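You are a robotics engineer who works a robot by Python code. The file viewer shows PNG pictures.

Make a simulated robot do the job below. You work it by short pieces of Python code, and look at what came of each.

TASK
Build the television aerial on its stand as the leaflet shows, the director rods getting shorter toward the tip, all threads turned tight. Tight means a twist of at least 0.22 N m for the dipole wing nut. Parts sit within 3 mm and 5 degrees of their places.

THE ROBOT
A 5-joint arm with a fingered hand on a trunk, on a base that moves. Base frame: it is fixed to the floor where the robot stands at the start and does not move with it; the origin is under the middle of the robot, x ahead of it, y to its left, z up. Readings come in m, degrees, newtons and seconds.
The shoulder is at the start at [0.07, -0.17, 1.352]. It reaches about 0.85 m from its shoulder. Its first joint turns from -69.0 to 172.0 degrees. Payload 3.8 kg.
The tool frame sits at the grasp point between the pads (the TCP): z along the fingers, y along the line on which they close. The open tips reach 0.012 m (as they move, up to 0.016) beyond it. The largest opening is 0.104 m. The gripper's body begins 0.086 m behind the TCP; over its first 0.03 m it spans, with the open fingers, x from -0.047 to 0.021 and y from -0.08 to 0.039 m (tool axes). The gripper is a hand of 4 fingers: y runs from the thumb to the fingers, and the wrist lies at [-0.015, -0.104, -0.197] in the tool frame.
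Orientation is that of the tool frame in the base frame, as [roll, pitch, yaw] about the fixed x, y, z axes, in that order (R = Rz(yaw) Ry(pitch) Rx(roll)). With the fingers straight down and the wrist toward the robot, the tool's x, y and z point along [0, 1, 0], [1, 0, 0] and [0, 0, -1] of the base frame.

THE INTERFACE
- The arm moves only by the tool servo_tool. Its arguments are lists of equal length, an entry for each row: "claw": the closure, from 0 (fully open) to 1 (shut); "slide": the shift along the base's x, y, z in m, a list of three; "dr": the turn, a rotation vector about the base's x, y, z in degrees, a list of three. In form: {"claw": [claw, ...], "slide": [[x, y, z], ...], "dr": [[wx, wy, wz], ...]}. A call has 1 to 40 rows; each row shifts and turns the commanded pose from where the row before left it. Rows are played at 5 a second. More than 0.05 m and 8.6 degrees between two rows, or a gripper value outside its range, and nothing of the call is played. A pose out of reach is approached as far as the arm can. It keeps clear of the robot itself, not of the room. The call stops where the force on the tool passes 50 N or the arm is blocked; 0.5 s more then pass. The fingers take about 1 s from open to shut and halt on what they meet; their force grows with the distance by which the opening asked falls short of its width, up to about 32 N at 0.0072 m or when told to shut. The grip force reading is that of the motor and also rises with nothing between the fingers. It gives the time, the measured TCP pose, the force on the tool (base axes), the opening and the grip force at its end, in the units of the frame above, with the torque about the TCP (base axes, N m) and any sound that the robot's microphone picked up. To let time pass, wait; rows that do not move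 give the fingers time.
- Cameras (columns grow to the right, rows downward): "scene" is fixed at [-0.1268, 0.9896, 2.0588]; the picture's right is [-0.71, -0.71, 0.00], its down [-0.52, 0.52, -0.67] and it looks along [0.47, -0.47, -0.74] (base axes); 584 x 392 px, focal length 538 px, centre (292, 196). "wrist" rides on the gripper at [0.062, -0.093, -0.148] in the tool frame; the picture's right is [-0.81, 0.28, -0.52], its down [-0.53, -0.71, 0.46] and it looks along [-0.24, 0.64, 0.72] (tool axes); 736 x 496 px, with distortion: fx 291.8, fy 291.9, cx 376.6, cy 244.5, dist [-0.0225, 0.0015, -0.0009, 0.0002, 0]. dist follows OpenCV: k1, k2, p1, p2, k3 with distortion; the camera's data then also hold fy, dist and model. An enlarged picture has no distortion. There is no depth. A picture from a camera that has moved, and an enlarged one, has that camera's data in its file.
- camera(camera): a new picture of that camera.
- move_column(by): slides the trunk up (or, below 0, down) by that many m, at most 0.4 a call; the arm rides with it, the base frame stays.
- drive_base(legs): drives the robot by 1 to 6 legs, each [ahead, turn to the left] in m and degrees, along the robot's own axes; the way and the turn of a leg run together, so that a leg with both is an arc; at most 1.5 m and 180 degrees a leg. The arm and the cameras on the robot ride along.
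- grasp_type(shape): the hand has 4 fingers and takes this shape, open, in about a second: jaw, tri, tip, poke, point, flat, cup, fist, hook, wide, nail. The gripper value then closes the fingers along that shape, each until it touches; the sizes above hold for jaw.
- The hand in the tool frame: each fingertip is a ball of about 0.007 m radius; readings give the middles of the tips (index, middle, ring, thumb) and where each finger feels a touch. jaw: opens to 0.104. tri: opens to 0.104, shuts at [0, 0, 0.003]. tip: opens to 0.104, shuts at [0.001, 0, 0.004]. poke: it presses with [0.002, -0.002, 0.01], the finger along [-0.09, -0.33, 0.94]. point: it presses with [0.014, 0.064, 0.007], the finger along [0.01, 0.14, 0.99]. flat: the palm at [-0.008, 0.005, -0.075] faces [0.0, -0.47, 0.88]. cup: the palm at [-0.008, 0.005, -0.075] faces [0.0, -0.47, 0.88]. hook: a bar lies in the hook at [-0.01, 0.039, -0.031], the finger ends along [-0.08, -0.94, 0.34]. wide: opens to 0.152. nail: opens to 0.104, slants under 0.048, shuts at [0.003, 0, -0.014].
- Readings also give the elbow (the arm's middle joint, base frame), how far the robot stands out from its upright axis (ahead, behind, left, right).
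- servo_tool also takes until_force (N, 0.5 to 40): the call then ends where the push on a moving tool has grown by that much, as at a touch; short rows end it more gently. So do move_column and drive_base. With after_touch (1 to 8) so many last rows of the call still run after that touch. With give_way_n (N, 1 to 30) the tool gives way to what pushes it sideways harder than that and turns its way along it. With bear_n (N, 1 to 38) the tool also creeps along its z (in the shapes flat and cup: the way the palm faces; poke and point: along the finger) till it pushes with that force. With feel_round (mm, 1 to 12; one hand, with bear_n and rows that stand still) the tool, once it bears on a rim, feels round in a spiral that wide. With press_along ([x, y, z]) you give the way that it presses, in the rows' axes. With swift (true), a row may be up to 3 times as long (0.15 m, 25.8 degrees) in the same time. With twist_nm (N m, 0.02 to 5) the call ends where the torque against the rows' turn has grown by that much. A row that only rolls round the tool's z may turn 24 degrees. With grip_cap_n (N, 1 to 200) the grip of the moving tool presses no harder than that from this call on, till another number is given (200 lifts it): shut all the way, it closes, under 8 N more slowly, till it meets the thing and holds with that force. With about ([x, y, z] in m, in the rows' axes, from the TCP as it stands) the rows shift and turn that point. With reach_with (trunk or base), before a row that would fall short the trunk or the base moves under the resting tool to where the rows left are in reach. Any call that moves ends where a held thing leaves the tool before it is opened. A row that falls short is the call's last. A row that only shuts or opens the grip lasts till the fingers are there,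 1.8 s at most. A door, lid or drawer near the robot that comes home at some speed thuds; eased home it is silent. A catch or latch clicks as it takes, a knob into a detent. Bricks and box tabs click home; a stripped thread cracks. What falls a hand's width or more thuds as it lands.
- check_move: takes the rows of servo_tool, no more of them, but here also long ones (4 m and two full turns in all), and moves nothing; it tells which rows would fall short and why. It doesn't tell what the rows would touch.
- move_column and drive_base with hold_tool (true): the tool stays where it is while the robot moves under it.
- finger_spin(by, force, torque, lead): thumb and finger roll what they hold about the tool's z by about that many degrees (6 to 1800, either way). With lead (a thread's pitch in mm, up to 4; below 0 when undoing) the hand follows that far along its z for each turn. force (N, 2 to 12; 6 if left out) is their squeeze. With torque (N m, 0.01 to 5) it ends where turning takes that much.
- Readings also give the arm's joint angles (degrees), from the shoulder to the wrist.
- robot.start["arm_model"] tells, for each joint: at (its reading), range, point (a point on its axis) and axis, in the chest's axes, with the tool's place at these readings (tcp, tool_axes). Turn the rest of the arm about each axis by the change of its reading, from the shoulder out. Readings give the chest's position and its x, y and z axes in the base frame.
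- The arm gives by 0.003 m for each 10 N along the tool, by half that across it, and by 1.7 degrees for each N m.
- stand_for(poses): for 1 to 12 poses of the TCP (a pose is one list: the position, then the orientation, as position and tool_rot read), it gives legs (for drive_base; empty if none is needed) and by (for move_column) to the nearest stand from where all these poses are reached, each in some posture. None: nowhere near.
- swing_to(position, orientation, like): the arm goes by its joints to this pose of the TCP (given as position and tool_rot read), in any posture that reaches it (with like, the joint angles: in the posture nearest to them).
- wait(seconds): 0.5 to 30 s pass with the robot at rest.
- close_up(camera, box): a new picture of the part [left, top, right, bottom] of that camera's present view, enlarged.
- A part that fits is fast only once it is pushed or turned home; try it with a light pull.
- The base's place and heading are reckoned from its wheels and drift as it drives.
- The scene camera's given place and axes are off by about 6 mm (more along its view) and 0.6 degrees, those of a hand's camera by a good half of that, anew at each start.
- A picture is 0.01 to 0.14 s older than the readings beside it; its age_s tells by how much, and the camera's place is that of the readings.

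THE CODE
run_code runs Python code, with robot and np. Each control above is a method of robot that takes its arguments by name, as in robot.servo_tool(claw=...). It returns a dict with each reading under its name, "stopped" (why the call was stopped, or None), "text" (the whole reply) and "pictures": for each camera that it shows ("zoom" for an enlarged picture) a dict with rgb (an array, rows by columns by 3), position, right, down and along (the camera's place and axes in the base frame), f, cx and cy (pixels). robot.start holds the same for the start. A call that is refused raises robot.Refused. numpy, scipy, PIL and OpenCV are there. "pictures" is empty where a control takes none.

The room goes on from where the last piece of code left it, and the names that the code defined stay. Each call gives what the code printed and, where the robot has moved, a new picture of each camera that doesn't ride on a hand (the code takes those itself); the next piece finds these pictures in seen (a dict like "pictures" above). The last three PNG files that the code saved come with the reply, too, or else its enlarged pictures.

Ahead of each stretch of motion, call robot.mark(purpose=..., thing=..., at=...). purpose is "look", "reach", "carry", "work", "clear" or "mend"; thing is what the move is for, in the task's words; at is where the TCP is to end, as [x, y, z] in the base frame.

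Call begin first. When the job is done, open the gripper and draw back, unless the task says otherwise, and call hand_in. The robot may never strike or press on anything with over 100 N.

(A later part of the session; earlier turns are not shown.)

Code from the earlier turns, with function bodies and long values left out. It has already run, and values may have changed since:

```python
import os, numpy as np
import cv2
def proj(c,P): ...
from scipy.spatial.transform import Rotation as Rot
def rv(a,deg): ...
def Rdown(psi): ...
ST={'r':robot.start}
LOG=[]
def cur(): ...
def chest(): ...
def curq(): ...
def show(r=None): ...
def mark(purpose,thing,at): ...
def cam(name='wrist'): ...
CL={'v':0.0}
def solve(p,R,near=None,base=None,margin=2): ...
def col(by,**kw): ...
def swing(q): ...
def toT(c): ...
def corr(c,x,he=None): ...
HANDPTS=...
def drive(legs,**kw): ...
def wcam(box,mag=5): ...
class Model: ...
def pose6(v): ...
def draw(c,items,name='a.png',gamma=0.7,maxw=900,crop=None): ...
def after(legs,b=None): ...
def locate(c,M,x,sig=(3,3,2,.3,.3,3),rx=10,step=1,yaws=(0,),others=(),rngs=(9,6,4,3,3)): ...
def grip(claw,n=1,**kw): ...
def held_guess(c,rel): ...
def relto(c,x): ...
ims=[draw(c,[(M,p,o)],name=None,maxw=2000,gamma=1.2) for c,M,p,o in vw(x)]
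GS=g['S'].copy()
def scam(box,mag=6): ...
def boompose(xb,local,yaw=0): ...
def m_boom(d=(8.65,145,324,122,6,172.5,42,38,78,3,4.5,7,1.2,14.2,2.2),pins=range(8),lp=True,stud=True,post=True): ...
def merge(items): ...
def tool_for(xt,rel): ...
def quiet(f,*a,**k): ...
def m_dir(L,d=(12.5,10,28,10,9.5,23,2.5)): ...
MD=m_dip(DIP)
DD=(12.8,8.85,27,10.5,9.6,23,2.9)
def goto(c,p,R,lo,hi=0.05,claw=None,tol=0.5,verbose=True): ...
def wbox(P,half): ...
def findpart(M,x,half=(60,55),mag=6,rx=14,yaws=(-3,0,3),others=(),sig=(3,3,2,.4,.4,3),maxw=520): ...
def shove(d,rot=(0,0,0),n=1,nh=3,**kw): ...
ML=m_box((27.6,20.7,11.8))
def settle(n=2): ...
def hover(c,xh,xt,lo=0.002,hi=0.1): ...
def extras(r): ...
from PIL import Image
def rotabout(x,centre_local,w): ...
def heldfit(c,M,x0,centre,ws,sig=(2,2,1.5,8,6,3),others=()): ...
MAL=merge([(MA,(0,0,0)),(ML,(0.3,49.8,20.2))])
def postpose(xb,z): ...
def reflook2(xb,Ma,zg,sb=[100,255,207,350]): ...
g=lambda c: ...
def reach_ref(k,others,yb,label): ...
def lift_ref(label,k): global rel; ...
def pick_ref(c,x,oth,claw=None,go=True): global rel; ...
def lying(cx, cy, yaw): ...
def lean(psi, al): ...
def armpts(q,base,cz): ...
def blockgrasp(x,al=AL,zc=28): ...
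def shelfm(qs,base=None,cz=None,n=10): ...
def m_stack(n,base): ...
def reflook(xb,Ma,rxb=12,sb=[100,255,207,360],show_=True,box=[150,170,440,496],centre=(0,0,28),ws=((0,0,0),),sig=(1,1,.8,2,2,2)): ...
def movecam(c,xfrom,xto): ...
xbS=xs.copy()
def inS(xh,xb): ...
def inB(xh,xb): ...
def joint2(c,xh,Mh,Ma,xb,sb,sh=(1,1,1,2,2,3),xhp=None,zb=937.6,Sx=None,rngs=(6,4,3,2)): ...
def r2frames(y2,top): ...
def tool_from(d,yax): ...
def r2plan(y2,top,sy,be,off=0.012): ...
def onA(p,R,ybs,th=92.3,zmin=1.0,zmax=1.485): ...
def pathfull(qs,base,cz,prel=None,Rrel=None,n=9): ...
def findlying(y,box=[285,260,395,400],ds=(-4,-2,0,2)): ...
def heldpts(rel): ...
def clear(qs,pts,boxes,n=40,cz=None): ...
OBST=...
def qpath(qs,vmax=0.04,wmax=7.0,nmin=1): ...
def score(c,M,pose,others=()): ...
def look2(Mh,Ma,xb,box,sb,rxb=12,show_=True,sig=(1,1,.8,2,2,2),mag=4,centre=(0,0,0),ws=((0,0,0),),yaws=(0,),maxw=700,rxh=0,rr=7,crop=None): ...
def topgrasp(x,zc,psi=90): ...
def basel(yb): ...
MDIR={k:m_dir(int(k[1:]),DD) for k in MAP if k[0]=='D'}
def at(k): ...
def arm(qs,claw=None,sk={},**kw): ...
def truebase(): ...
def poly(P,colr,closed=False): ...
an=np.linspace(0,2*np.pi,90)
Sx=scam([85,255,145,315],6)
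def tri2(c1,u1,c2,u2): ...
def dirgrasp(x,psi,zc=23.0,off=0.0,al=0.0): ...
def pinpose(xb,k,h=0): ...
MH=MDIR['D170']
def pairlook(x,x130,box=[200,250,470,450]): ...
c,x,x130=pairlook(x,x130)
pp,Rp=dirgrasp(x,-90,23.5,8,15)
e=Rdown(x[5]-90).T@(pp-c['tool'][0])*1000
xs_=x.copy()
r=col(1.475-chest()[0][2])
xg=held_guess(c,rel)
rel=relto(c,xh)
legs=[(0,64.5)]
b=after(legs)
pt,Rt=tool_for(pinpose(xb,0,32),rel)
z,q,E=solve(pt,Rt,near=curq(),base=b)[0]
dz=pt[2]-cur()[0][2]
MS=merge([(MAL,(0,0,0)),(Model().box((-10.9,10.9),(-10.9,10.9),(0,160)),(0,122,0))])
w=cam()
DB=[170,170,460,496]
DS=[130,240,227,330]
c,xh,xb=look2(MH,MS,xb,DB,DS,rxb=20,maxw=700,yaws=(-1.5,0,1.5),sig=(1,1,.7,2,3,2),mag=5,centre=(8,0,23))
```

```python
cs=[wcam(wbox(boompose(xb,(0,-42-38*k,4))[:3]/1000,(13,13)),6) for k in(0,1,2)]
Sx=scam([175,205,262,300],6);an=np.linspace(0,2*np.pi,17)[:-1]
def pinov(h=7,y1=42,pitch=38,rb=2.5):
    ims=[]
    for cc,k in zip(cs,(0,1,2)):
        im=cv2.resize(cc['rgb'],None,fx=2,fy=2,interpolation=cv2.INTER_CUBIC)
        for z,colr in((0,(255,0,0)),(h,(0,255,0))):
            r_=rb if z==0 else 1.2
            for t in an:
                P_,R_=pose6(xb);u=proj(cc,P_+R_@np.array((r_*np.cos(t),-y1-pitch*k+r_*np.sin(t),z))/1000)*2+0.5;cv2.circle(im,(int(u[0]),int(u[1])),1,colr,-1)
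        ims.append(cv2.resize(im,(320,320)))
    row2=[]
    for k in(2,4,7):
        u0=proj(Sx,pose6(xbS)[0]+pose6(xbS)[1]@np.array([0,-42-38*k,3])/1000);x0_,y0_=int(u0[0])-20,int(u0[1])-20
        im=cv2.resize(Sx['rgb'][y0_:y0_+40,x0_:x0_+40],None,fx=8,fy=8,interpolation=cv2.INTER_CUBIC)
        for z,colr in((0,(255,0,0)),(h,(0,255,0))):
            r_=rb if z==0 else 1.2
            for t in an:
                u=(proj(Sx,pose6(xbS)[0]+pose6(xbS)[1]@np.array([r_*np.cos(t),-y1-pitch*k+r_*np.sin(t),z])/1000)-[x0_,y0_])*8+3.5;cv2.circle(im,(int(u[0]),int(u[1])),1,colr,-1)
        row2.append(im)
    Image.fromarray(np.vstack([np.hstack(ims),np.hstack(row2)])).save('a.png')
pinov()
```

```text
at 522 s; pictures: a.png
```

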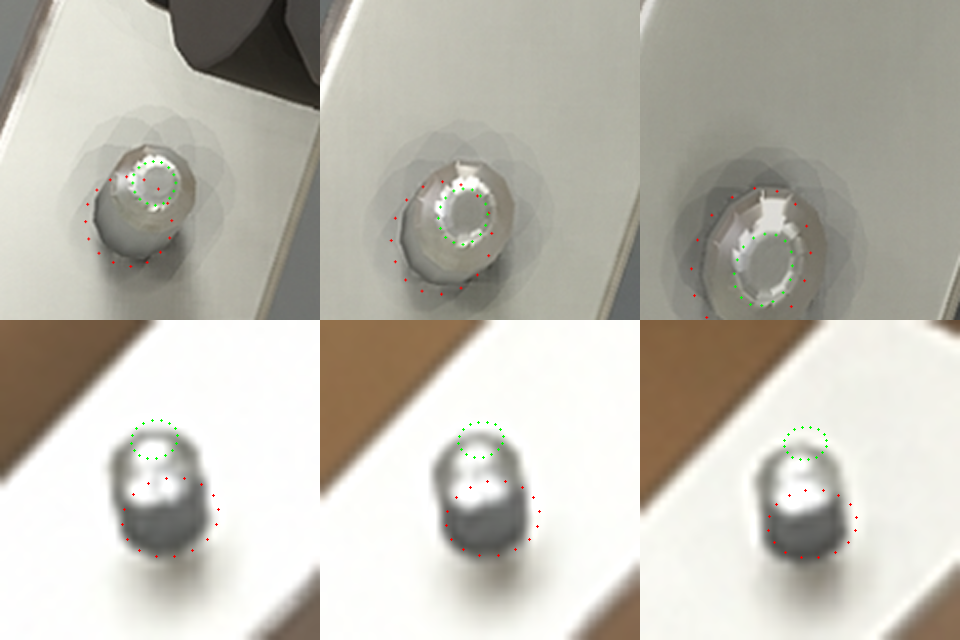

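```python
rel=relto(c,xh)
hover(c,xh,pinpose(xb,0,14));show();extras(ST['r'])
c,xh,xb=look2(MH,MS,xb,DB,DS,rxb=3,maxw=700,sig=(1,1,.7,2,3,2),mag=5,centre=(8,0,23))
```

```text
goto d [ 10.6 -15.7 -18.3] rot [-0.12 -0.19 -0.76] dz -11.0 pre 0.0 resid 0.00 q [-52.  92.  75.  27. 102.] every row is in reach
t523.7 tcp [0.6471 0.5656 0.9683] psi 92.78 z-axis [-0.2751 -0.0182 -0.9612] q [-51.6  91.9  75.3  27.1 102.3] base [ 0.129  0.164 93.3  ] chestz 1.3774 F [ 0.1  0.5 -0.7] gap 0.0151 grip 13.9 model err [0.7 0.  0.1] STOP: None
['mean force: [0.27, -0.03, 0.02]', 'ft_torque: [-0.01, 0.0, -0.01]', 'touch: [[0.0012, 0.0088, 0.0042], -, -, [0.0015, -0.0094, 0.0017]]', "joints allow a turn about the tool's z of: [0.0, 0.0]"]
held [639.56 566.28 940.45   0.51   0.44   3.43] [0.15 0.52 0.56 0.87 0.37 0.24] n 183 inl 0.84 med 0.21px
fit [637.97 608.07 937.6   -0.3    0.02   2.87] sd [0.03 0.14 0.17 0.13 0.1  0.02] n 655 inl 0.95 med 0.43px
scene shift along ray 0.5
joint [637.97 608.05 937.6   -0.27   0.07   2.87 639.79 565.19 940.68  -1.39   0.05   3.15] sd [0.08 0.33 0.28 0.7  0.17 0.1 ] n 1072 inl 0.91 med 0.38px
in boom frame [ -0.33 -42.91   2.87  -1.12  -0.03   0.28]
at 524 s; pictures: scene, a.png, b.png
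```

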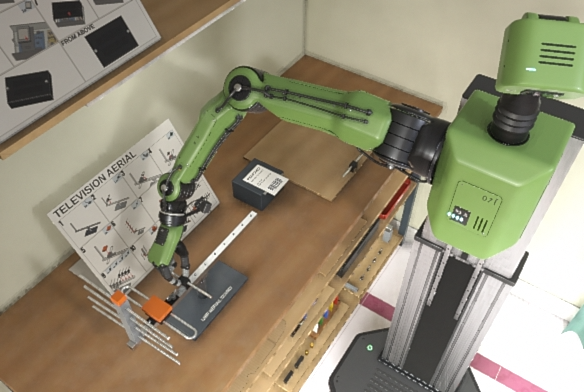

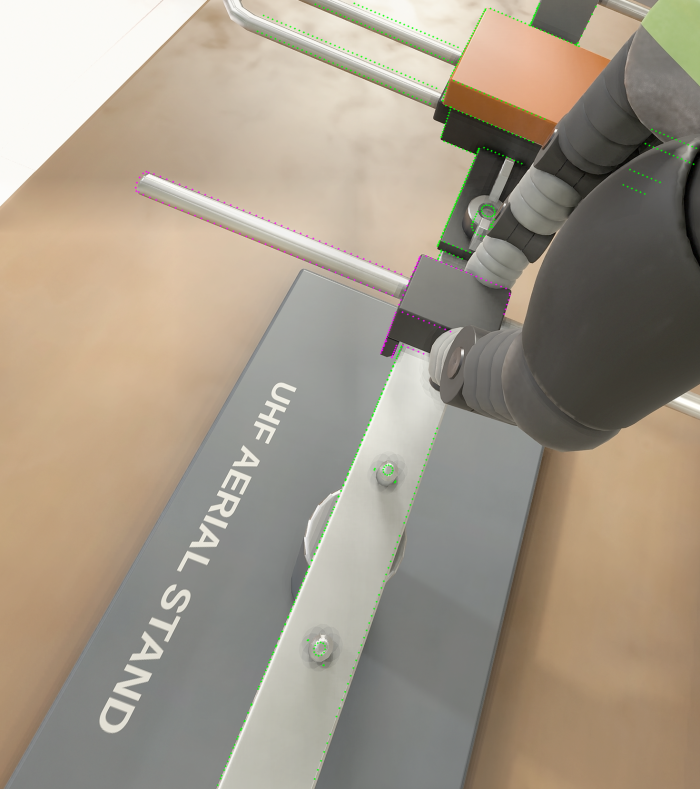

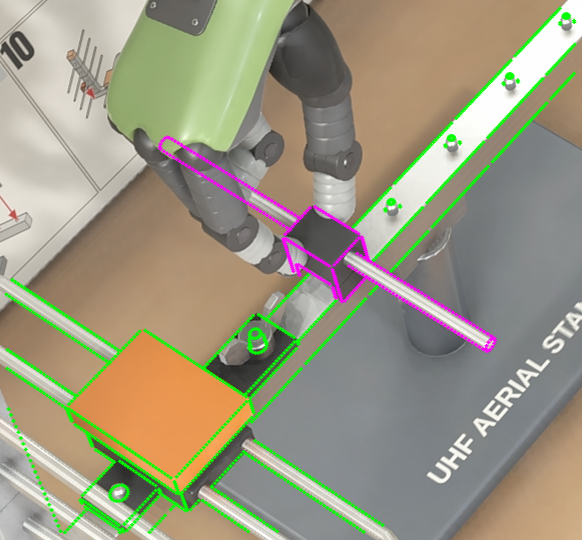

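```python
xg=held_guess(c,rel);rel=relto(c,0.5*(xh+xg))
mark('work','longest director (170 mm)',tool_for(pinpose(xb,0),rel)[0])
z0=cur()[0][2]
r=col(-0.016,until_force=3);show();extras(r);print('went',z0-cur()[0][2])
c,xh,xb=look2(MH,MS,xb,DB,DS,rxb=3,maxw=700,sig=(1,1,1,2,3,2),mag=5,centre=(8,0,23))
```

```text
t525.2 tcp [0.6479 0.5655 0.9569] psi 92.78 z-axis [-0.2734 -0.0181 -0.9617] q [-51.6  91.9  75.2  27.1 102.3] base [ 0.129  0.164 93.3  ] chestz 1.3666 F [-0.6  0.1 -0.3] gap 0.0152 grip 14.1 model err [0.2 0.7 0.8] STOP: the force on the tool changed by as much as was asked; the commanded pose is now the measured one
['ft_torque: [0.04, 0.0, 0.0]', 'touch: [[0.0012, 0.0093, 0.0035], -, -, [0.0006, -0.0095, 0.0018]]']
went 0.011400000000000077
held [639.69 566.27 930.71  -3.55  -0.53   2.69] [0.17 0.51 0.63 0.71 0.4  0.25] n 180 inl 0.86 med 0.28px
fit [637.49 609.03 937.79  -0.2    0.05   2.68] sd [0.03 0.13 0.16 0.14 0.11 0.02] n 607 inl 0.92 med 0.47px
scene shift along ray -0.5
joint [637.49 608.96 937.88  -0.24   0.04   2.68 639.84 565.64 931.43  -4.07  -0.76   2.54] sd [0.09 0.29 0.28 0.57 0.19 0.11] n 993 inl 0.94 med 0.38px
in boom frame [  0.32 -43.36  -6.64  -3.82  -0.81  -0.14]
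at 525 s; pictures: scene, a.png, b.png
```

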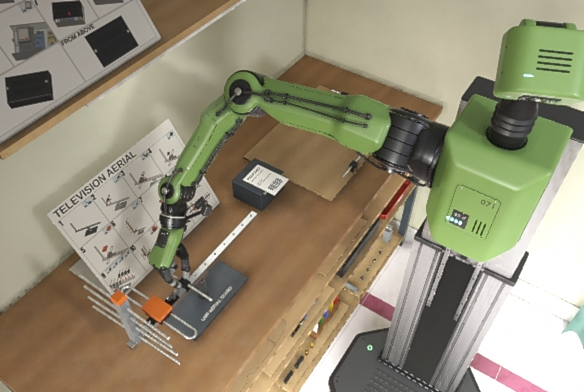

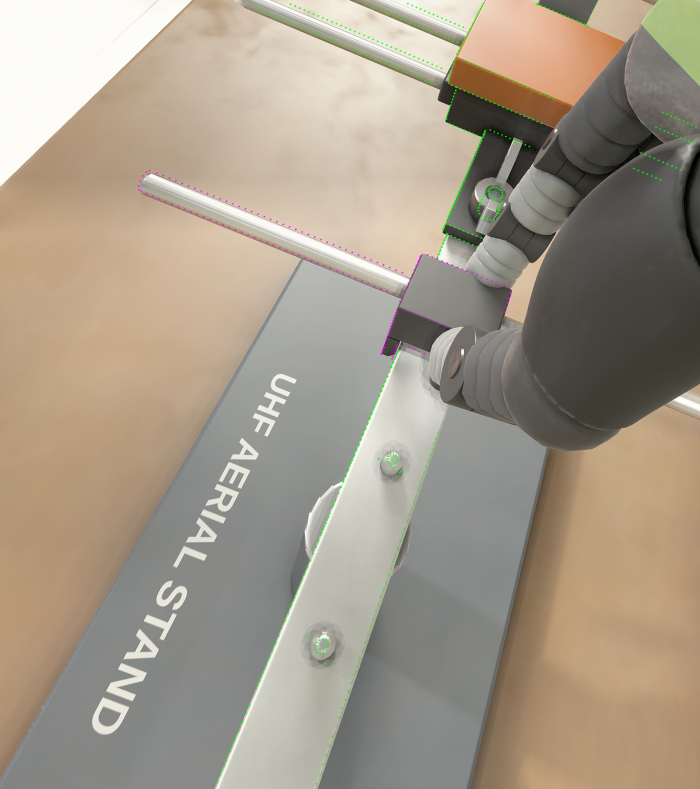

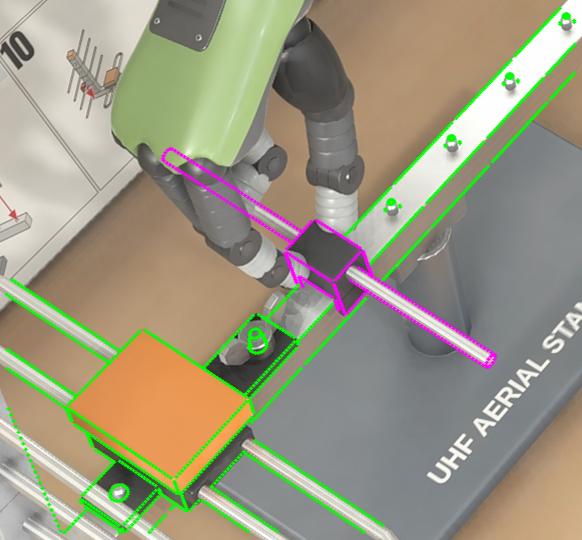

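```python
shove(rv([0,0,1],xb[5])@np.array([-0.2,0.8,0]),nh=1)
z0=cur()[0][2]
r=col(-0.006,until_force=5);show();extras(r);print('went',z0-cur()[0][2])
c,xh,xb=look2(MH,MS,xb,DB,DS,rxb=3,maxw=700,sig=(1,1,1,2,3,2),mag=5,centre=(8,0,23))
```

```text
t527.9 tcp [0.6478 0.5666 0.9529] psi 92.76 z-axis [-0.2768 -0.0166 -0.9608] q [-51.6  92.3  75.3  27.1 102.7] base [ 0.129  0.164 93.3  ] chestz 1.3602 F [ 2.2 -2.5  3.4] gap 0.015 grip 13.8 model err [0.2 1.  0.3] STOP: the force on the tool changed by as much as was asked; the commanded pose is now the measured one
['ft_torque: [0.04, 0.0, 0.02]', 'touch: [[0.0013, 0.0082, 0.0043], -, -, [0.0009, -0.0087, 0.0032]]', 'heard: snap']
went 0.005700000000000038
held [638.93 566.41 926.18  -3.     0.31   3.97] [0.13 0.45 0.57 0.67 0.32 0.2 ] n 201 inl 0.87 med 0.33px
fit [637.21 608.56 937.78  -0.15   0.05   2.81] sd [0.03 0.11 0.14 0.14 0.11 0.02] n 592 inl 0.89 med 0.47px
scene shift along ray 0.0
joint [637.21 608.54 937.82  -0.16   0.05   2.81 639.09 566.17 926.66  -3.    -0.08   3.74] sd [0.09 0.31 0.26 0.65 0.21 0.12] n 977 inl 0.92 med 0.42px
in boom frame [ -0.18 -42.38 -11.27  -2.83  -0.13   0.94]
at 528 s; pictures: scene, a.png, b.png
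```

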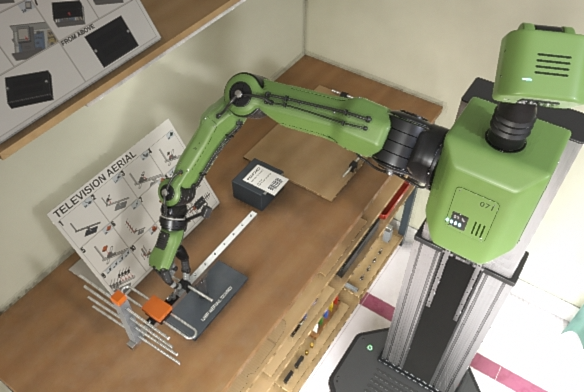

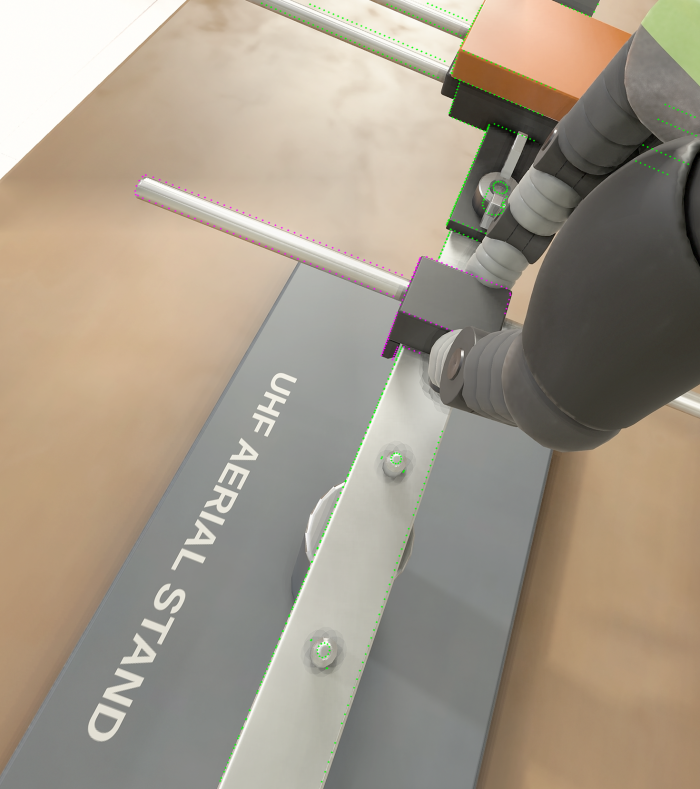

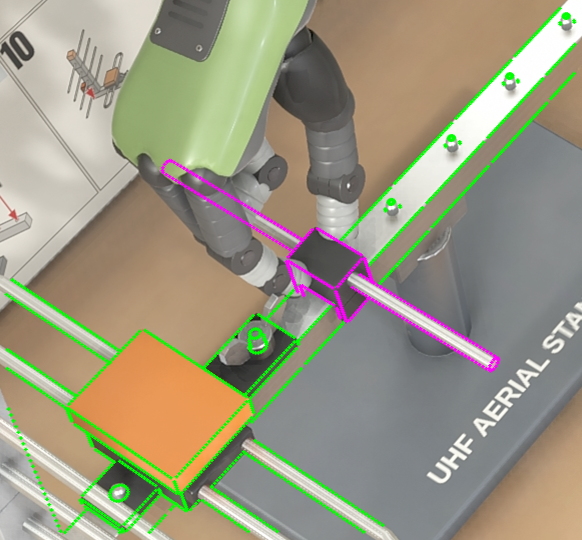

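```python
mark('clear','longest director (170 mm)',[0.648,0.567,1.05])
r=grip(0.80);extras(r);col(1.45-chest()[0][2]);show()
c=wcam(wbox(pinpose(xb,0)[:3]/1000,(110,90)),5)
xb=locate(c,MS,xb,sig=(3,3,.3,.3,.3,.7),rx=3,others=[(MH,pose6(pinpose(xb,0)))])
x=locate(c,MH,pinpose(xb,0),sig=(.5,1,1,3,2,2),rx=0);x,xb,Sx=joint2(c,x,MH,MS,xb,DS,sh=(1,1,1,3,2,2));print(inB(x,xb).round(2))
draw(c,[(MH,pose6(x),())],maxw=700)
OFFXY=np.array([-3.,0.]);print(truebase())
for k,nm in enumerate(['D170','D160','D150','D140','D130','D120','D110','D100']):
    if k in(0,4): continue
    pp,Rp=dirgrasp(at(nm),90,24,3,0);pt,Rt=dirgrasp(pinpose(xb,k),90,24,3,0);pt[2]+=0.0976
    f=lambda p,R,ybs:[(yb,round(z,2),q.round(0).astype(int).tolist()) for yb in ybs for z,q,E in solve(p,R,base=basel(yb),near=curq(),margin=4)[:1]]
    print(nm,pp.round(3),f(pp,Rp,(-0.28,-0.2,-0.12,-0.05)));print('     ',pt.round(3),f(pt,Rt,[round(pt[1]-d,2) for d in(0.6,0.56,0.52,0.45)]))
```

```text
['mean force: [1.51, -1.56, 1.22]', 'ft_torque: [0.01, 0.04, 0.0]', 'touch: [[0.0083, 0.0225, -0.0042], -, -, [0.0008, -0.0104, 0.0026]]', "joints allow a turn about the tool's z of: [0.0, 0.0]"]
t531.1 tcp [0.6469 0.5678 1.0404] psi 92.88 z-axis [-0.2784 -0.0189 -0.9603] q [-51.5  92.3  75.2  27.3 102.7] base [ 0.129  0.164 93.3  ] chestz 1.4486 F [0.7 0.6 0.5] gap 0.0215 grip 0.2 model err [ 1.1 -0.3  1.5] STOP: None
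fit [636.89 607.65 937.83  -0.18   0.08   2.72] sd [0.05 0.16 0.26 0.23 0.18 0.04] n 426 inl 0.93 med 0.29px
fit [638.78 566.54 928.02   1.54   0.37   3.79] sd [0.11 0.29 0.74 0.54 0.34 0.2 ] n 236 inl 0.87 med 0.37px
joint [636.9  607.62 937.9   -0.06   0.08   2.73 638.95 565.88 927.3   -0.18  -0.02   3.55] sd [0.09 0.34 0.44 0.65 0.22 0.11] n 946 inl 0.95 med 0.24px
[  0.08 -41.77 -10.65  -0.11  -0.1    0.83]
[ 0.1397  0.1663 91.5749]
D160 [ 0.769 -0.301  0.857] [(-0.28, np.float64(1.39), [-55, 50, 29, 63, 48]), (-0.2, np.float64(1.34), [-55, 48, 11, 82, 45])]
      [0.644 0.528 0.955] [(np.float64(-0.07), np.float64(1.21), [-53, 126, 68, 21, 127]), (np.float64(-0.03), np.float64(1.26), [-53, 120, 76, 14, 120]), (np.float64(0.01), np.float64(1.3), [-53, 113, 81, 8, 114]), (np.float64(0.08), np.float64(1.36), [-53, 100, 87, 3, 101])]
D150 [ 0.828 -0.223  0.857] [(-0.28, np.float64(1.35), [-53, 60, 29, 61, 60]), (-0.2, np.float64(1.31), [-53, 57, 12, 78, 57]), (-0.12, np.float64(1.19), [127, 123, 16, -106, -123])]
      [0.645 0.49  0.955] [(np.float64(-0.11), np.float64(1.21), [-53, 127, 68, 21, 127]), (np.float64(-0.07), np.float64(1.26), [-53, 120, 76, 14, 121]), (np.float64(-0.03), np.float64(1.3), [-53, 114, 81, 9, 114]), (np.float64(0.04), np.float64(1.36), [-53, 101, 87, 3, 101])]
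D140 [ 0.684 -0.273  0.857] [(-0.28, np.float64(1.48), [-53, 42, 46, 43, 43]), (-0.2, np.float64(1.46), [-53, 39, 31, 58, 39]), (-0.12, np.float64(1.41), [-53, 37, 12, 77, 37])]
      [0.647 0.452 0.955] [(np.float64(-0.15), np.float64(1.21), [-53, 127, 68, 22, 128]), (np.float64(-0.11), np.float64(1.25), [-53, 121, 75, 14, 121]), (np.float64(-0.07), np.float64(1.3), [-53, 114, 81, 9, 114]), (np.float64(0.0), np.float64(1.36), [-53, 101, 87, 3, 102])]
D120 [ 0.664 -0.232  0.857] [(-0.28, np.float64(1.48), [-53, 43, 56, 34, 43]), (-0.2, np.float64(1.48), [-53, 39, 42, 48, 39]), (-0.12, np.float64(1.45), [-53, 36, 26, 64, 36]), (-0.05, np.float64(1.39), [-53, 35, 7, 82, 35])]
      [0.651 0.376 0.955] [(np.float64(-0.22), np.float64(1.21), [-53, 126, 69, 20, 127]), (np.float64(-0.18), np.float64(1.26), [-53, 120, 76, 13, 120]), (np.float64(-0.14), np.float64(1.3), [-53, 113, 82, 8, 113]), (np.float64(-0.07), np.float64(1.36), [-53, 100, 87, 3, 101])]
D110 [ 0.75  -0.336  0.857] [(-0.28, np.float64(1.4), [-54, 47, 26, 66, 45])]
      [0.653 0.338 0.955] [(np.float64(-0.26), np.float64(1.21), [-53, 127, 69, 21, 127]), (np.float64(-0.22), np.float64(1.26), [-53, 120, 76, 13, 121]), (np.float64(-0.18), np.float64(1.3), [-53, 113, 82, 8, 114]), (np.float64(-0.11), np.float64(1.36), [-53, 101, 87, 3, 101])]
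D100 [ 0.8   -0.392  0.857] []
      [0.655 0.3   0.955] [(np.float64(-0.3), np.float64(1.21), [-53, 127, 68, 21, 127]), (np.float64(-0.26), np.float64(1.26), [-53, 120, 76, 14, 121]), (np.float64(-0.22), np.float64(1.3), [-53, 114, 81, 8, 114]), (np.float64(-0.15), np.float64(1.36), [-53, 101, 87, 3, 101])]
at 531 s; pictures: scene, a.png
```

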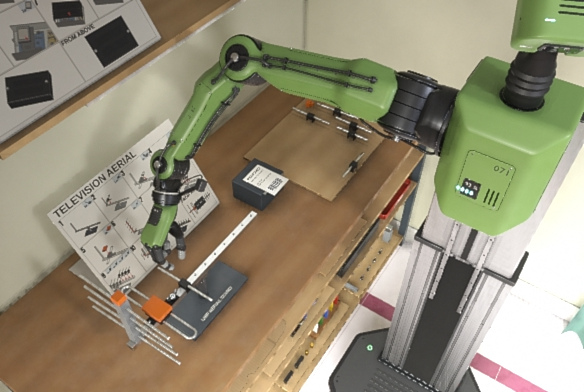

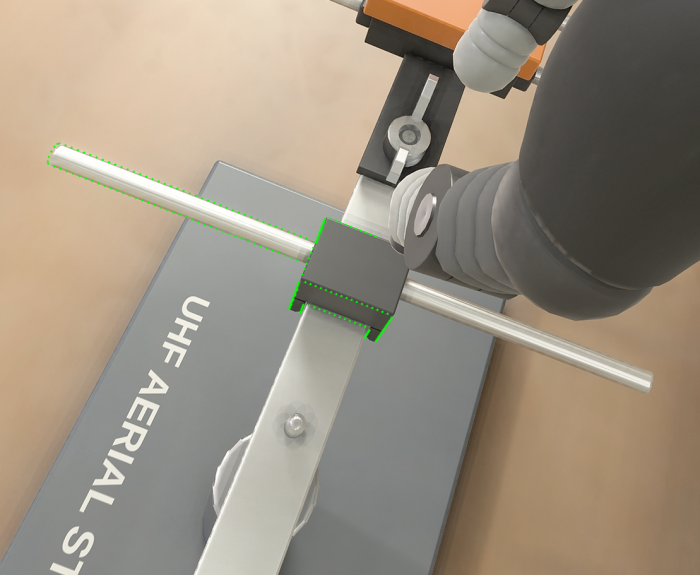

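```python
LEFT=['D160','D150','D140','D130','D120','D110','D100'];NAME=lambda nm:'%s mm director'%nm[1:]
def go_to_y(yb):
    d=yb-chest()[0][1]
    if abs(d)>0.015: drive([(d+np.sign(d)*0.012,0)])
def reach_dir(nm,yb,off=3,al=0,zc=24,psi=90,claw=0.77,by_joints=True):
    global OFFXY
    x0=at(nm);pp,Rp=dirgrasp(x0,psi,zc,off,al);mark('reach',NAME(nm),pp)
    if yb is not None: go_to_y(yb)
    z,q,E=solve(pp,Rp,near=curq(),margin=3)[0];print('pick',round(z,3),q.round(0))
    if chest()[0][2]<z+0.055: col(min(z+0.06,1.485)-chest()[0][2])
    assert chest()[0][2]-z>0.035
    arm([q],claw=claw if abs(claw-CL['v'])>0.005 else None)
    if cur()[0][2]>0.925: col(0.90-cur()[0][2])
    settle(1);show()
    oth=[(MDIR[k],pose6(at(k))) for k in LEFT if k!=nm and np.linalg.norm(at(k)[:2]-x0[:2])<100]
    c,x=findpart(MDIR[nm],x0,half=(110,90),mag=5,rx=16,others=oth,sig=(3,3,.3,.2,.2,3),maxw=700);print('off map',(x-x0)[[0,1,5]].round(1));OFFXY=OFFXY+(x-x0)[:2]
    return c,x
c,x=reach_dir('D160',-0.24,off=4)
```

```text
pick 1.362 [-55.  49.  19.  74.  46.]
t539.4 tcp [ 0.7686 -0.2992  0.9008] psi 96.90 z-axis [-0.  0. -1.] q [-54.9  49.   19.3  73.5  46.2] base [ 0.144 -0.23  93.5  ] chestz 1.4087 F [ 0.6 -0.4 -0.7] gap 0.0231 grip 0.0 model err [-0.3  1.5 -0.4] STOP: None
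fit [ 765.05 -288.92  829.49   -0.      0.04    6.83] sd [0.1  0.17 0.29 0.18 0.17 0.22] n 169 inl 0.82 med 0.38px
off map [-1.  12.4  0.1]
at 539 s; pictures: scene, a.png
```

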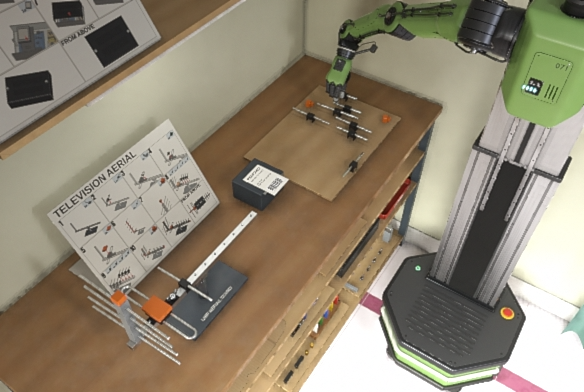

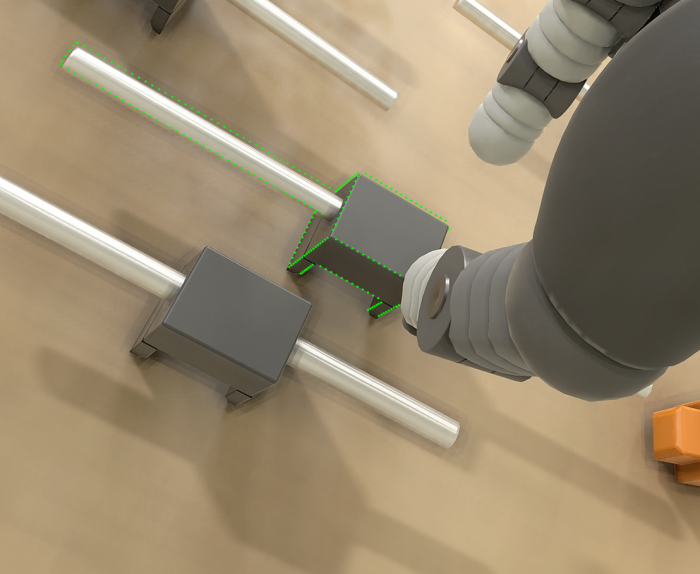

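```python
def dirlook(nm,x,rx=3,show_=True):
    M=MDIR[nm];oth=[(MDIR[k],pose6(at(k))) for k in LEFT if k!=nm and np.linalg.norm(at(k)[:2]-x[:2])<100]
    c=wcam([170,180,440,420],5);x=x.copy();x[2]=829.5;x[3:5]=0
    x=locate(c,M,x,sig=(3,3,.5,.2,.2,2),rx=rx,step=0.75,others=oth)
    if show_: draw(c,[(M,pose6(x),oth)],maxw=700)
    return c,x
def pick_dir(nm,c,x,k,off=3,al=0,zc=24,psi=90,lift=1.45,flip=0):
    global rel,MH
    MH=MDIR[nm]
    pp,Rp=dirgrasp(x,psi,zc,off,al)
    h=goto(c,pp,Rp,lo=0.025,hi=0.09);col(-h+0.0135);settle(1)
    c,x=dirlook(nm,x,show_=False);pp,Rp=dirgrasp(x,psi,zc,off,al);R0_=Rdown(x[5]+psi);e=R0_.T@(pp-c['tool'][0])*1000
    t=np.array(LOG[-1]['fingertips'])*1000;cl=(t[0,1]-e[1]-15.85,e[1]-t[3,1]-15.85);print('to go',e.round(1),'clearance',np.round(cl,1))
    if min(cl)<1.2 or abs(e[0])>2.5 or abs(e[1])>1.6:
        shove(R0_@np.array([e[0],e[1],0]),nh=2);c,x=dirlook(nm,x,show_=False);pp,Rp=dirgrasp(x,psi,zc,off,al);e=R0_.T@(pp-c['tool'][0])*1000;print('to go',e.round(1))
        assert abs(e[0])<2.5 and abs(e[1])<1.7
    col(-e[2]/1000)
    c,x=dirlook(nm,x,rx=2);pp,Rp=dirgrasp(x,psi,zc,off,al);e=R0_.T@(pp-c['tool'][0])*1000;print('left',e.round(1))
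    assert -3<e[2]<1.3,e
    xs_=x.copy();xs_[5]+=flip;rel=relto(c,xs_)
    r=grip(1.0,2,grip_cap_n=14);extras(r)
    assert sum(t is not None for t in LOG[-1].get('touch',[]))>=2 and LOG[-1]['finger_gap']>0.011
    LEFT.remove(nm);mark('carry',NAME(nm),tool_for(pinpose(xb,k),rel)[0])
    r=col(lift-chest()[0][2]);show();assert r['stopped'] is None
    c=wcam([170,190,440,420],5);xg=held_guess(c,rel)
    xh=heldfit(c,MH,xg,(off,0,zc),[(0,0,0),(0,-2,0),(0,2,0),(0,0,2),(0,0,-2)],sig=(1,1,.7,2,4,3));draw(c,[(MH,pose6(xh),())],maxw=600,name='b.png');print('guess',xg.round(1))
    rel=relto(c,xh);return c,xh
c,xh=pick_dir('D160',c,x,1,off=4,lift=1.42)
```

```text
goto d [ -0.7   6.8 -42.8] rot [-0.03 -0.01 -0.16] dz -5.5 pre 0.0 resid 0.00 q [-55.  49.  21.  72.  46.] every row is in reach
fit [ 765.14 -292.03  829.37    0.01    0.04    6.5 ] sd [0.12 0.3  0.45 0.2  0.17 0.19] n 162 inl 0.81 med 0.33px
to go [ 0.1 -0.7 14.2] clearance [2.3 2.2]
fit [ 765.65 -291.6   829.45   -0.03    0.02    6.56] sd [0.11 0.26 0.39 0.19 0.17 0.22] n 138 inl 0.77 med 0.43px
left [0.1 0.3 0.4]
['mean force: [-0.11, 0.01, 0.07]', 'ft_torque: [0.01, -0.02, -0.02]', 'touch: [[0.0, 0.0103, 0.0036], -, -, [-0.0007, -0.0084, 0.0008]]', "joints allow a turn about the tool's z of: [0.0, 0.0]"]
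t544.7 tcp [ 0.7694 -0.2917  0.9082] psi 97.00 z-axis [-0.0054  0.0011 -1.    ] q [-55.   49.5  20.5  72.7  46.7] base [ 0.144 -0.23  93.5  ] chestz 1.4175 F [0.2 0.2 0.3] gap 0.016 grip 13.9 model err [-0.8  0.7 -0. ] STOP: None
held [ 765.98 -288.79  879.47    0.28   -0.09    8.48] [0.1  0.29 0.29 0.66 0.29 0.22] n 184 inl 0.84 med 0.59px
guess [ 765.6 -289.1  879.8    0.2    0.3    6.7]
at 545 s; pictures: scene, a.png, b.png
```

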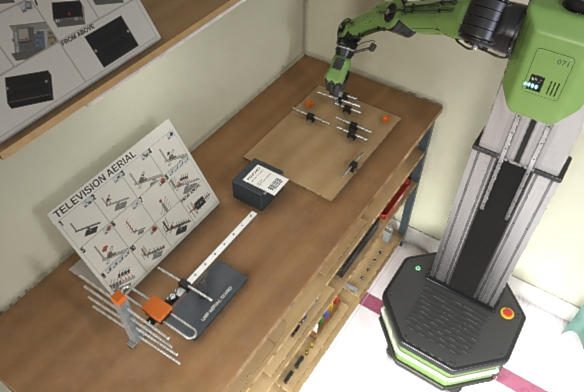

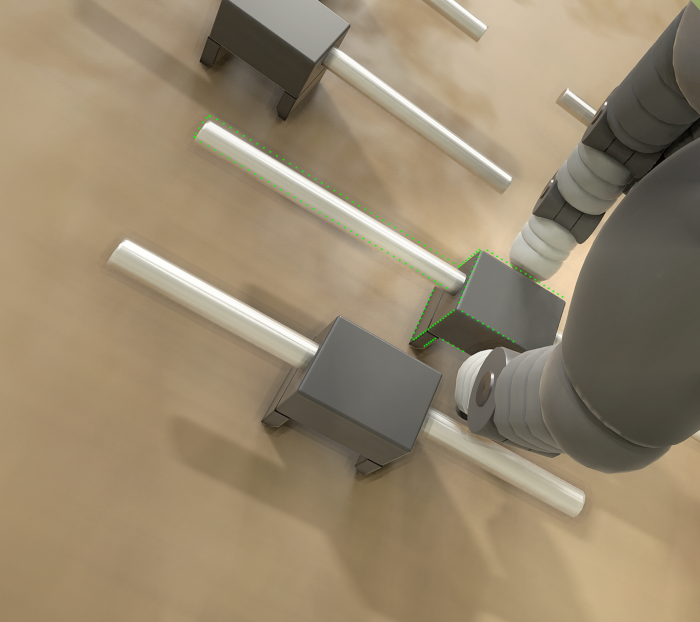

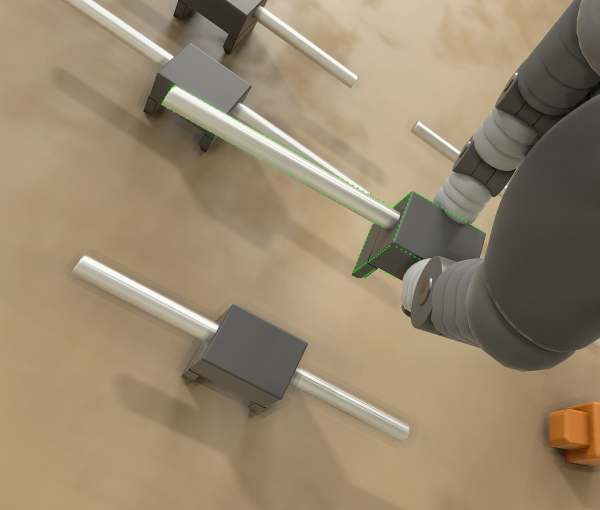

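```python
PLACED=['D170'];ORDER=['D170','D160','D150','D140','D130','D120','D110','D100']
MB0=m_boom(d=(8.65,145,324,122,6,172.5,42,38,78,2.4,4.2,6.3,1.2,14.2,2.2),pins=[],stud=False,post=False)
def m_asm(n):
    """the aerial with n directors on; rods only hide things"""
    M=merge([(m_boom(d=(8.65,145,324,122,6,172.5,42,38,78,2.4,4.2,6.3,1.2,14.2,2.2),pins=range(n+1,8) if n<8 else [],stud=False,post=False),(0,0,0)),(MD,(0.5,50,0)),(ML,(0.3,49.8,20.2))])
    for k in range(n):
        m=m_dir(int(ORDER[k][1:]),DD);o=np.array([0,-42-38*k,-10.7])
        M.E+=[(a+o,b+o,t) for a,b,t in m.E if max(abs(a[0]),abs(b[0]))<14];M.O+=[b+o for b in m.O];L=int(ORDER[k][1:])/2
        M.O.append(np.array([[-L,-3,20],[L,3,26]])+o)
    M.O.append(np.array([[-11,111,0],[11,133,177]],float));M.O.append(np.array([[-2,-18,5],[2,18,24]],float))
    return M
def sbox_at(k):
    Sc_=corr(toT(cam('scene')),GS);u=proj(Sc_,pinpose(xbS,k,20)[:3]/1000);return [u[0]-46,u[1]-42,u[0]+50,u[1]+42]
def carry_dir(k,yb=None,legs=None,h=32,off=3,zc=23):
    global xb,rel,MS,DS
    if legs is None: d=0 if yb is None else yb-chest()[0][1];legs=[(d+np.sign(d)*0.012,0)] if abs(d)>0.015 else [];b=after([(d,0)])
    else: b=after(legs)
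    pt,Rt=tool_for(pinpose(xb,k,h),rel);z,q,E=solve(pt,Rt,near=curq(),base=b,margin=3)[0];print('place',round(z,3),q.round(0))
    pts=np.vstack([rel[0]+np.array([(x_,0,z_) for x_ in np.linspace(-85,85,9) for z_ in(0,23)])@rel[1].T/1000,HANDPTS])
    cl=clear([curq(),q],pts,OBST+[((.55,-.42,.8),(.92,-.05,.857))]);print('clearance',cl.min().round(3),cl[5:].min().round(3));assert cl.min()>0.012 and chest()[0][2]>z-0.003
    arm([q])
    if legs: drive(legs)
    dz=pt[2]-cur()[0][2]
    if abs(dz)>0.008: col(dz)
    settle(1);show()
    MS=m_asm(k);DS=sbox_at(k)
    c,xh,xb=look2(MH,MS,xb,DB,DS,rxb=16,maxw=600,yaws=(-1,0,1),sig=(1,1,.7,1.5,3,2),mag=5,centre=(off,0,zc));return c,xh
c,xh=carry_dir(1,-0.02)
```

```text
place 1.304 [-54. 118.  77.  12. 120.]
clearance 0.023 0.04
fell short at [-54.9  63.6  33.1  59.4  61.9] - finishing by joints
t553.6 tcp [0.6436 0.5315 0.9871] psi 91.10 z-axis [-0.0122 -0.002  -0.9999] q [-53.6 118.3  76.8  12.2 120.3] base [ 0.136 -0.018 93.2  ] chestz 1.3028 F [0.3 0.1 0.5] gap 0.0159 grip 14.1 model err [ 0.8 -0.5 -0.5] STOP: None
held [641.44 532.26 958.14   0.16   0.3    2.47] [0.1  0.29 0.29 0.66 0.28 0.21] n 182 inl 0.84 med 0.40px
fit [630.61 617.38 937.73  -0.62   0.15   2.96] sd [0.04 0.16 0.15 0.1  0.1  0.03] n 875 inl 0.91 med 0.35px
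scene shift along ray -0.5
joint [630.62 617.5  937.61  -0.55   0.1    2.98 641.41 531.86 958.69   0.2    0.09   1.95] sd [0.09 0.27 0.25 0.62 0.17 0.11] n 1273 inl 0.93 med 0.38px
in boom frame [  6.29 -86.28  20.27   0.75  -0.    -1.03]
at 554 s; pictures: scene, a.png, b.png
```

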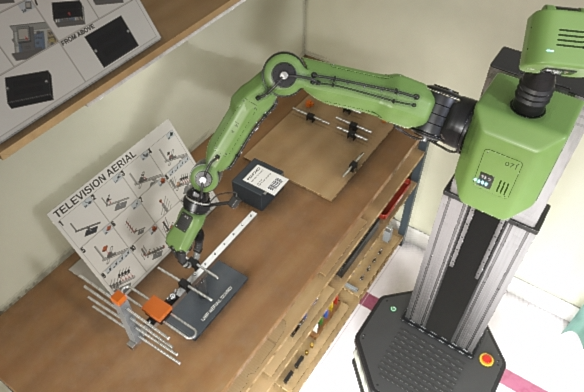

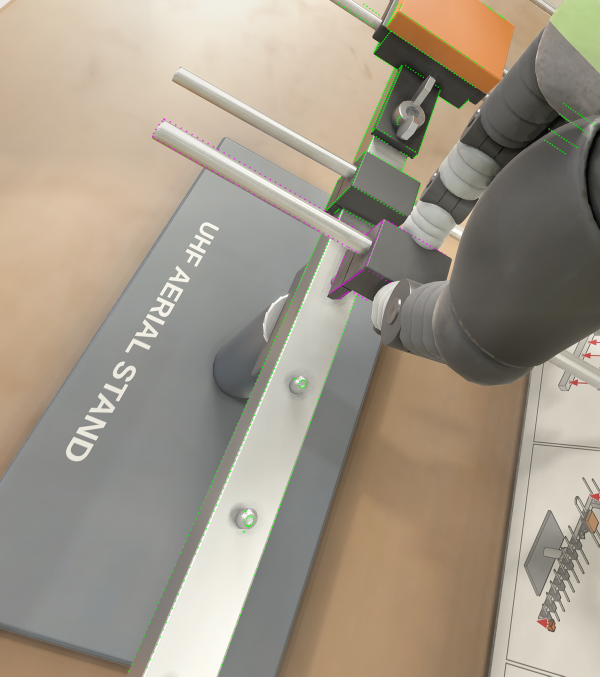

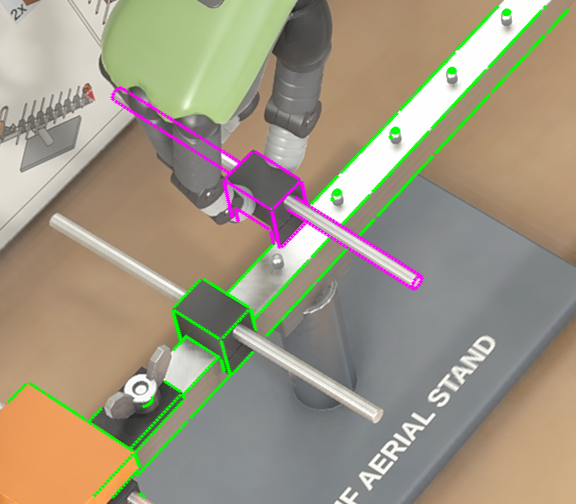

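```python
def derr(xh,k):
    e=inB(xh,xb);R_=Rot.from_euler('xyz',e[3:],degrees=True).as_matrix();u=e[:3]+R_@[0,0,10.7];return np.array([u[0],u[1]+42+38*k,u[2],*e[3:]])
def set_dir(c,xh,k,off=3,zc=23):
    global xb,rel
    L=lambda sh: look2(MH,MS,xb,DB,DS,rxb=3,maxw=600,sig=(1,1,.7,1.5,3,2),mag=5,centre=(off,0,zc),show_=sh)
    rel=relto(c,xh);xt=pinpose(xb,k,13.5)
    hover(c,xh,xt);c,xh,xb=L(False);e=derr(xh,k);print('err',e.round(2))
    if max(abs(e[0]),abs(e[1]))>0.6:
        shove(rv([0,0,1],xb[5])@np.array([-e[0],-e[1],0]),nh=2);c,xh,xb=L(False);e=derr(xh,k);print('err',e.round(2))
    assert max(abs(e[0]),abs(e[1]))<1.0 and np.abs(e[3:]).max()<2.5
    rel=relto(c,xh);mark('work',NAME(ORDER[k]),tool_for(pinpose(xb,k),rel)[0]);z0=cur()[0][2]
    r=col(-(e[2]+5)/1000,until_force=8);show();extras(r);print('went',round(z0-cur()[0][2],4))
    c,xh,xb=L(True);print('err',derr(xh,k).round(2));return c,xh,'snap' in r['text']
c,xh,sn=set_dir(c,xh,1,off=4);print(sn)
```

```text
goto d [ -6.7   5.9 -17.3] rot [-0.22 -0.16  1.03] dz 5.1 pre 0.0 resid 0.00 q [-54. 120.  77.  13. 121.] every row is in reach
held [634.48 537.35 941.05  -0.6    0.16   3.01] [0.13 0.31 0.39 0.61 0.31 0.25] n 134 inl 0.79 med 0.46px
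fit [630.78 616.78 937.79  -0.54   0.15   2.95] sd [0.04 0.14 0.14 0.11 0.1  0.04] n 698 inl 0.90 med 0.31px
scene shift along ray -1.0
joint [630.79 616.81 937.78  -0.51   0.14   2.96 634.25 536.55 942.18  -0.92  -0.04   2.8 ] sd [0.1  0.27 0.29 0.57 0.21 0.15] n 1036 inl 0.92 med 0.34px
in boom frame [ -0.69 -80.37   3.68  -0.41  -0.18  -0.16]
err [-0.73 -0.29 14.38 -0.41 -0.18 -0.16]
held [634.58 537.13 940.85  -0.94   0.19   3.  ] [0.12 0.32 0.39 0.65 0.29 0.23] n 139 inl 0.81 med 0.44px
fit [630.84 616.92 937.75  -0.55   0.15   2.95] sd [0.04 0.14 0.13 0.11 0.1  0.04] n 695 inl 0.90 med 0.32px
scene shift along ray -1.0
joint [630.84 616.88 937.78  -0.49   0.13   2.97 634.48 536.57 941.53  -0.46   0.06   2.87] sd [0.09 0.27 0.27 0.58 0.17 0.11] n 1087 inl 0.92 med 0.34px
in boom frame [ -0.53 -80.42   3.05   0.04  -0.07  -0.1 ]
err [-0.54 -0.43 13.75  0.04 -0.07 -0.1 ]
t558.2 tcp [0.6373 0.5364 0.9535] psi 91.90 z-axis [ 0.0002 -0.007  -1.    ] q [-54.  120.2  76.6  12.5 121.2] base [ 0.136 -0.018 93.2  ] chestz 1.2636 F [ 1.4 -1.2  6.4] gap 0.016 grip 14.0 model err [-0.1  0.5 -0.3] STOP: None
['ft_torque: [0.03, -0.03, -0.05]', 'touch: [[-0.0009, 0.0091, 0.0032], -, -, [-0.0002, -0.0088, 0.0025]]', 'heard: snap']
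went 0.0159
held [634.87 538.82 925.52  -1.38   0.13   4.03] [0.11 0.25 0.28 0.6  0.31 0.22] n 186 inl 0.91 med 0.52px
fit [630.55 617.93 937.6   -0.53   0.09   2.91] sd [0.05 0.15 0.15 0.1  0.11 0.04] n 574 inl 0.89 med 0.23px
scene shift along ray -1.0
joint [630.61 618.27 937.32  -0.48   0.11   2.93 634.73 538.15 926.42  -1.62  -0.16   3.57] sd [0.09 0.25 0.26 0.54 0.18 0.12] n 960 inl 0.91 med 0.31px
in boom frame [  0.05 -80.14 -11.57  -1.14  -0.28   0.64]
err [-0.01  0.08 -0.88 -1.14 -0.28  0.64]
True
at 558 s; pictures: scene, a.png, b.png
```

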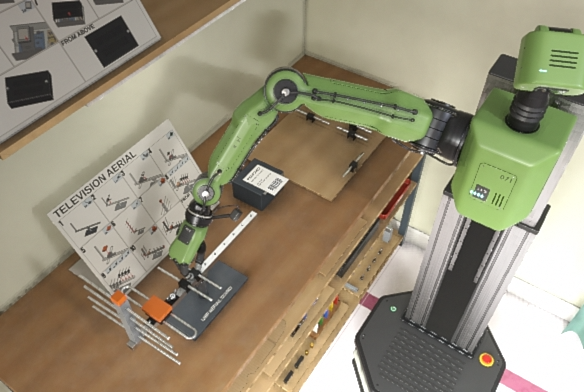

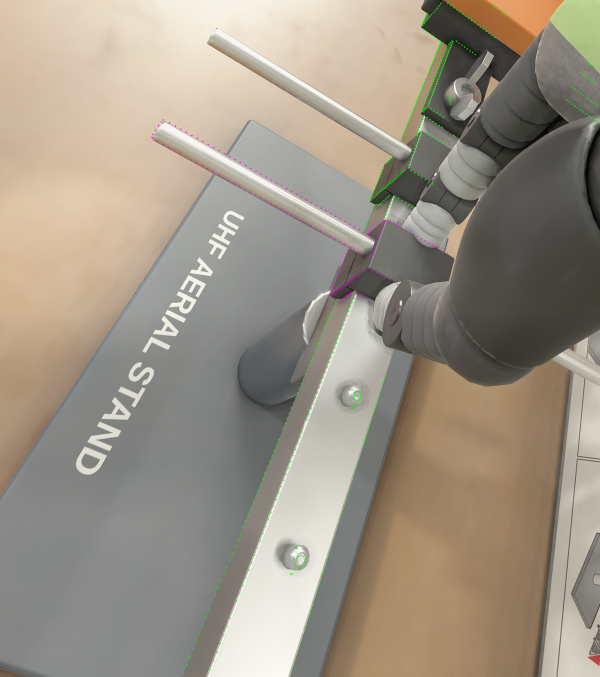

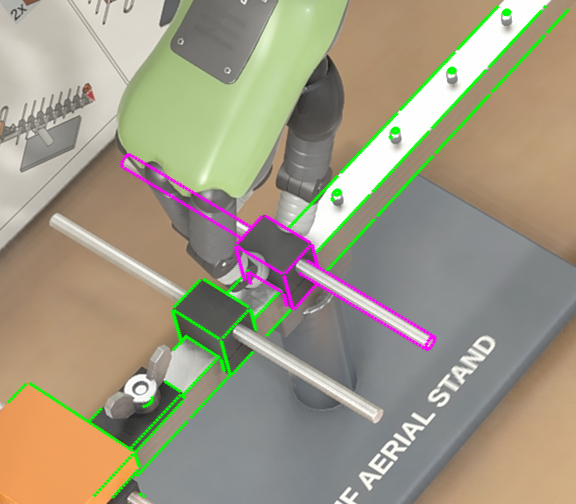

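```python
_arm=arm
def arm(qs,claw=None,**kw):
    if len(qs)==1 and claw is None and np.abs(curq()-qs[0]).max()>15: swing(np.array(qs[0],float));return True
    return _arm(qs,claw=claw,**kw)
def release_dir(k,to):
    global xb
    mark('clear',NAME(ORDER[k]),cur()[0]+[0,0,to-chest()[0][2]])
    r=grip(0.77,2);extras(r);col(to-chest()[0][2]);PLACED.append(ORDER[k]);xb[2]=937.6;xb[3:5]=0
def set_dir(c,xh,k,off=3,zc=23):
    global xb,rel
    L=lambda sh: look2(MH,MS,xb,DB,DS,rxb=3,maxw=600,sig=(1,1,.7,1.5,3,2),mag=5,centre=(off,0,zc),show_=sh)
    rel=relto(c,xh);xt=pinpose(xb,k,13.5)
    hover(c,xh,xt);c,xh,xb=quiet(L,False);e=derr(xh,k);print('err',e.round(2))
    if max(abs(e[0]),abs(e[1]))>0.85:
        shove(rv([0,0,1],xb[5])@np.array([-e[0],-e[1],0]),nh=2);c,xh,xb=quiet(L,False);e=derr(xh,k);print('err',e.round(2))
    assert max(abs(e[0]),abs(e[1]))<1.0 and np.abs(e[3:]).max()<2.5
    rel=relto(c,xh);mark('work',NAME(ORDER[k]),tool_for(pinpose(xb,k),rel)[0]);z0=cur()[0][2]
    r=col(-(e[2]+5.5)/1000,until_force=8);show();extras(r);print('went',round(z0-cur()[0][2],4))
    c,xh,xb=L(True);print('err',derr(xh,k).round(2));return c,xh,'snap' in r['text']
release_dir(1,1.385)
OFFXY=np.array([0.,3.])
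c,x=reach_dir('D150',-0.23,off=0,zc=22.5)
```

```text
['mean force: [-0.01, -0.63, 1.28]', 'ft_torque: [0.01, 0.03, 0.03]', 'touch: [[0.0002, 0.0292, -0.0022], -, -, -]', "joints allow a turn about the tool's z of: [0.0, 0.0]"]
pick 1.332 [-53.  59.  22.  68.  58.]
t568.1 tcp [ 0.8245 -0.211   0.9153] psi 93.50 z-axis [-0.  0. -1.] q [-53.1  58.5  22.4  67.8  58.2] base [ 0.146 -0.235 93.   ] chestz 1.3923 F [ 1.   0.3 -0.3] gap 0.0234 grip 0.0 model err [ 0.6 -0.4 -0.8] STOP: None
fit [ 824.93 -209.4   829.49   -0.03    0.03    3.37] sd [0.1  0.14 0.26 0.19 0.18 0.18] n 238 inl 0.70 med 0.98px
off map [ 0.2 -0.1 -0.2]
at 568 s; pictures: scene, a.png
```

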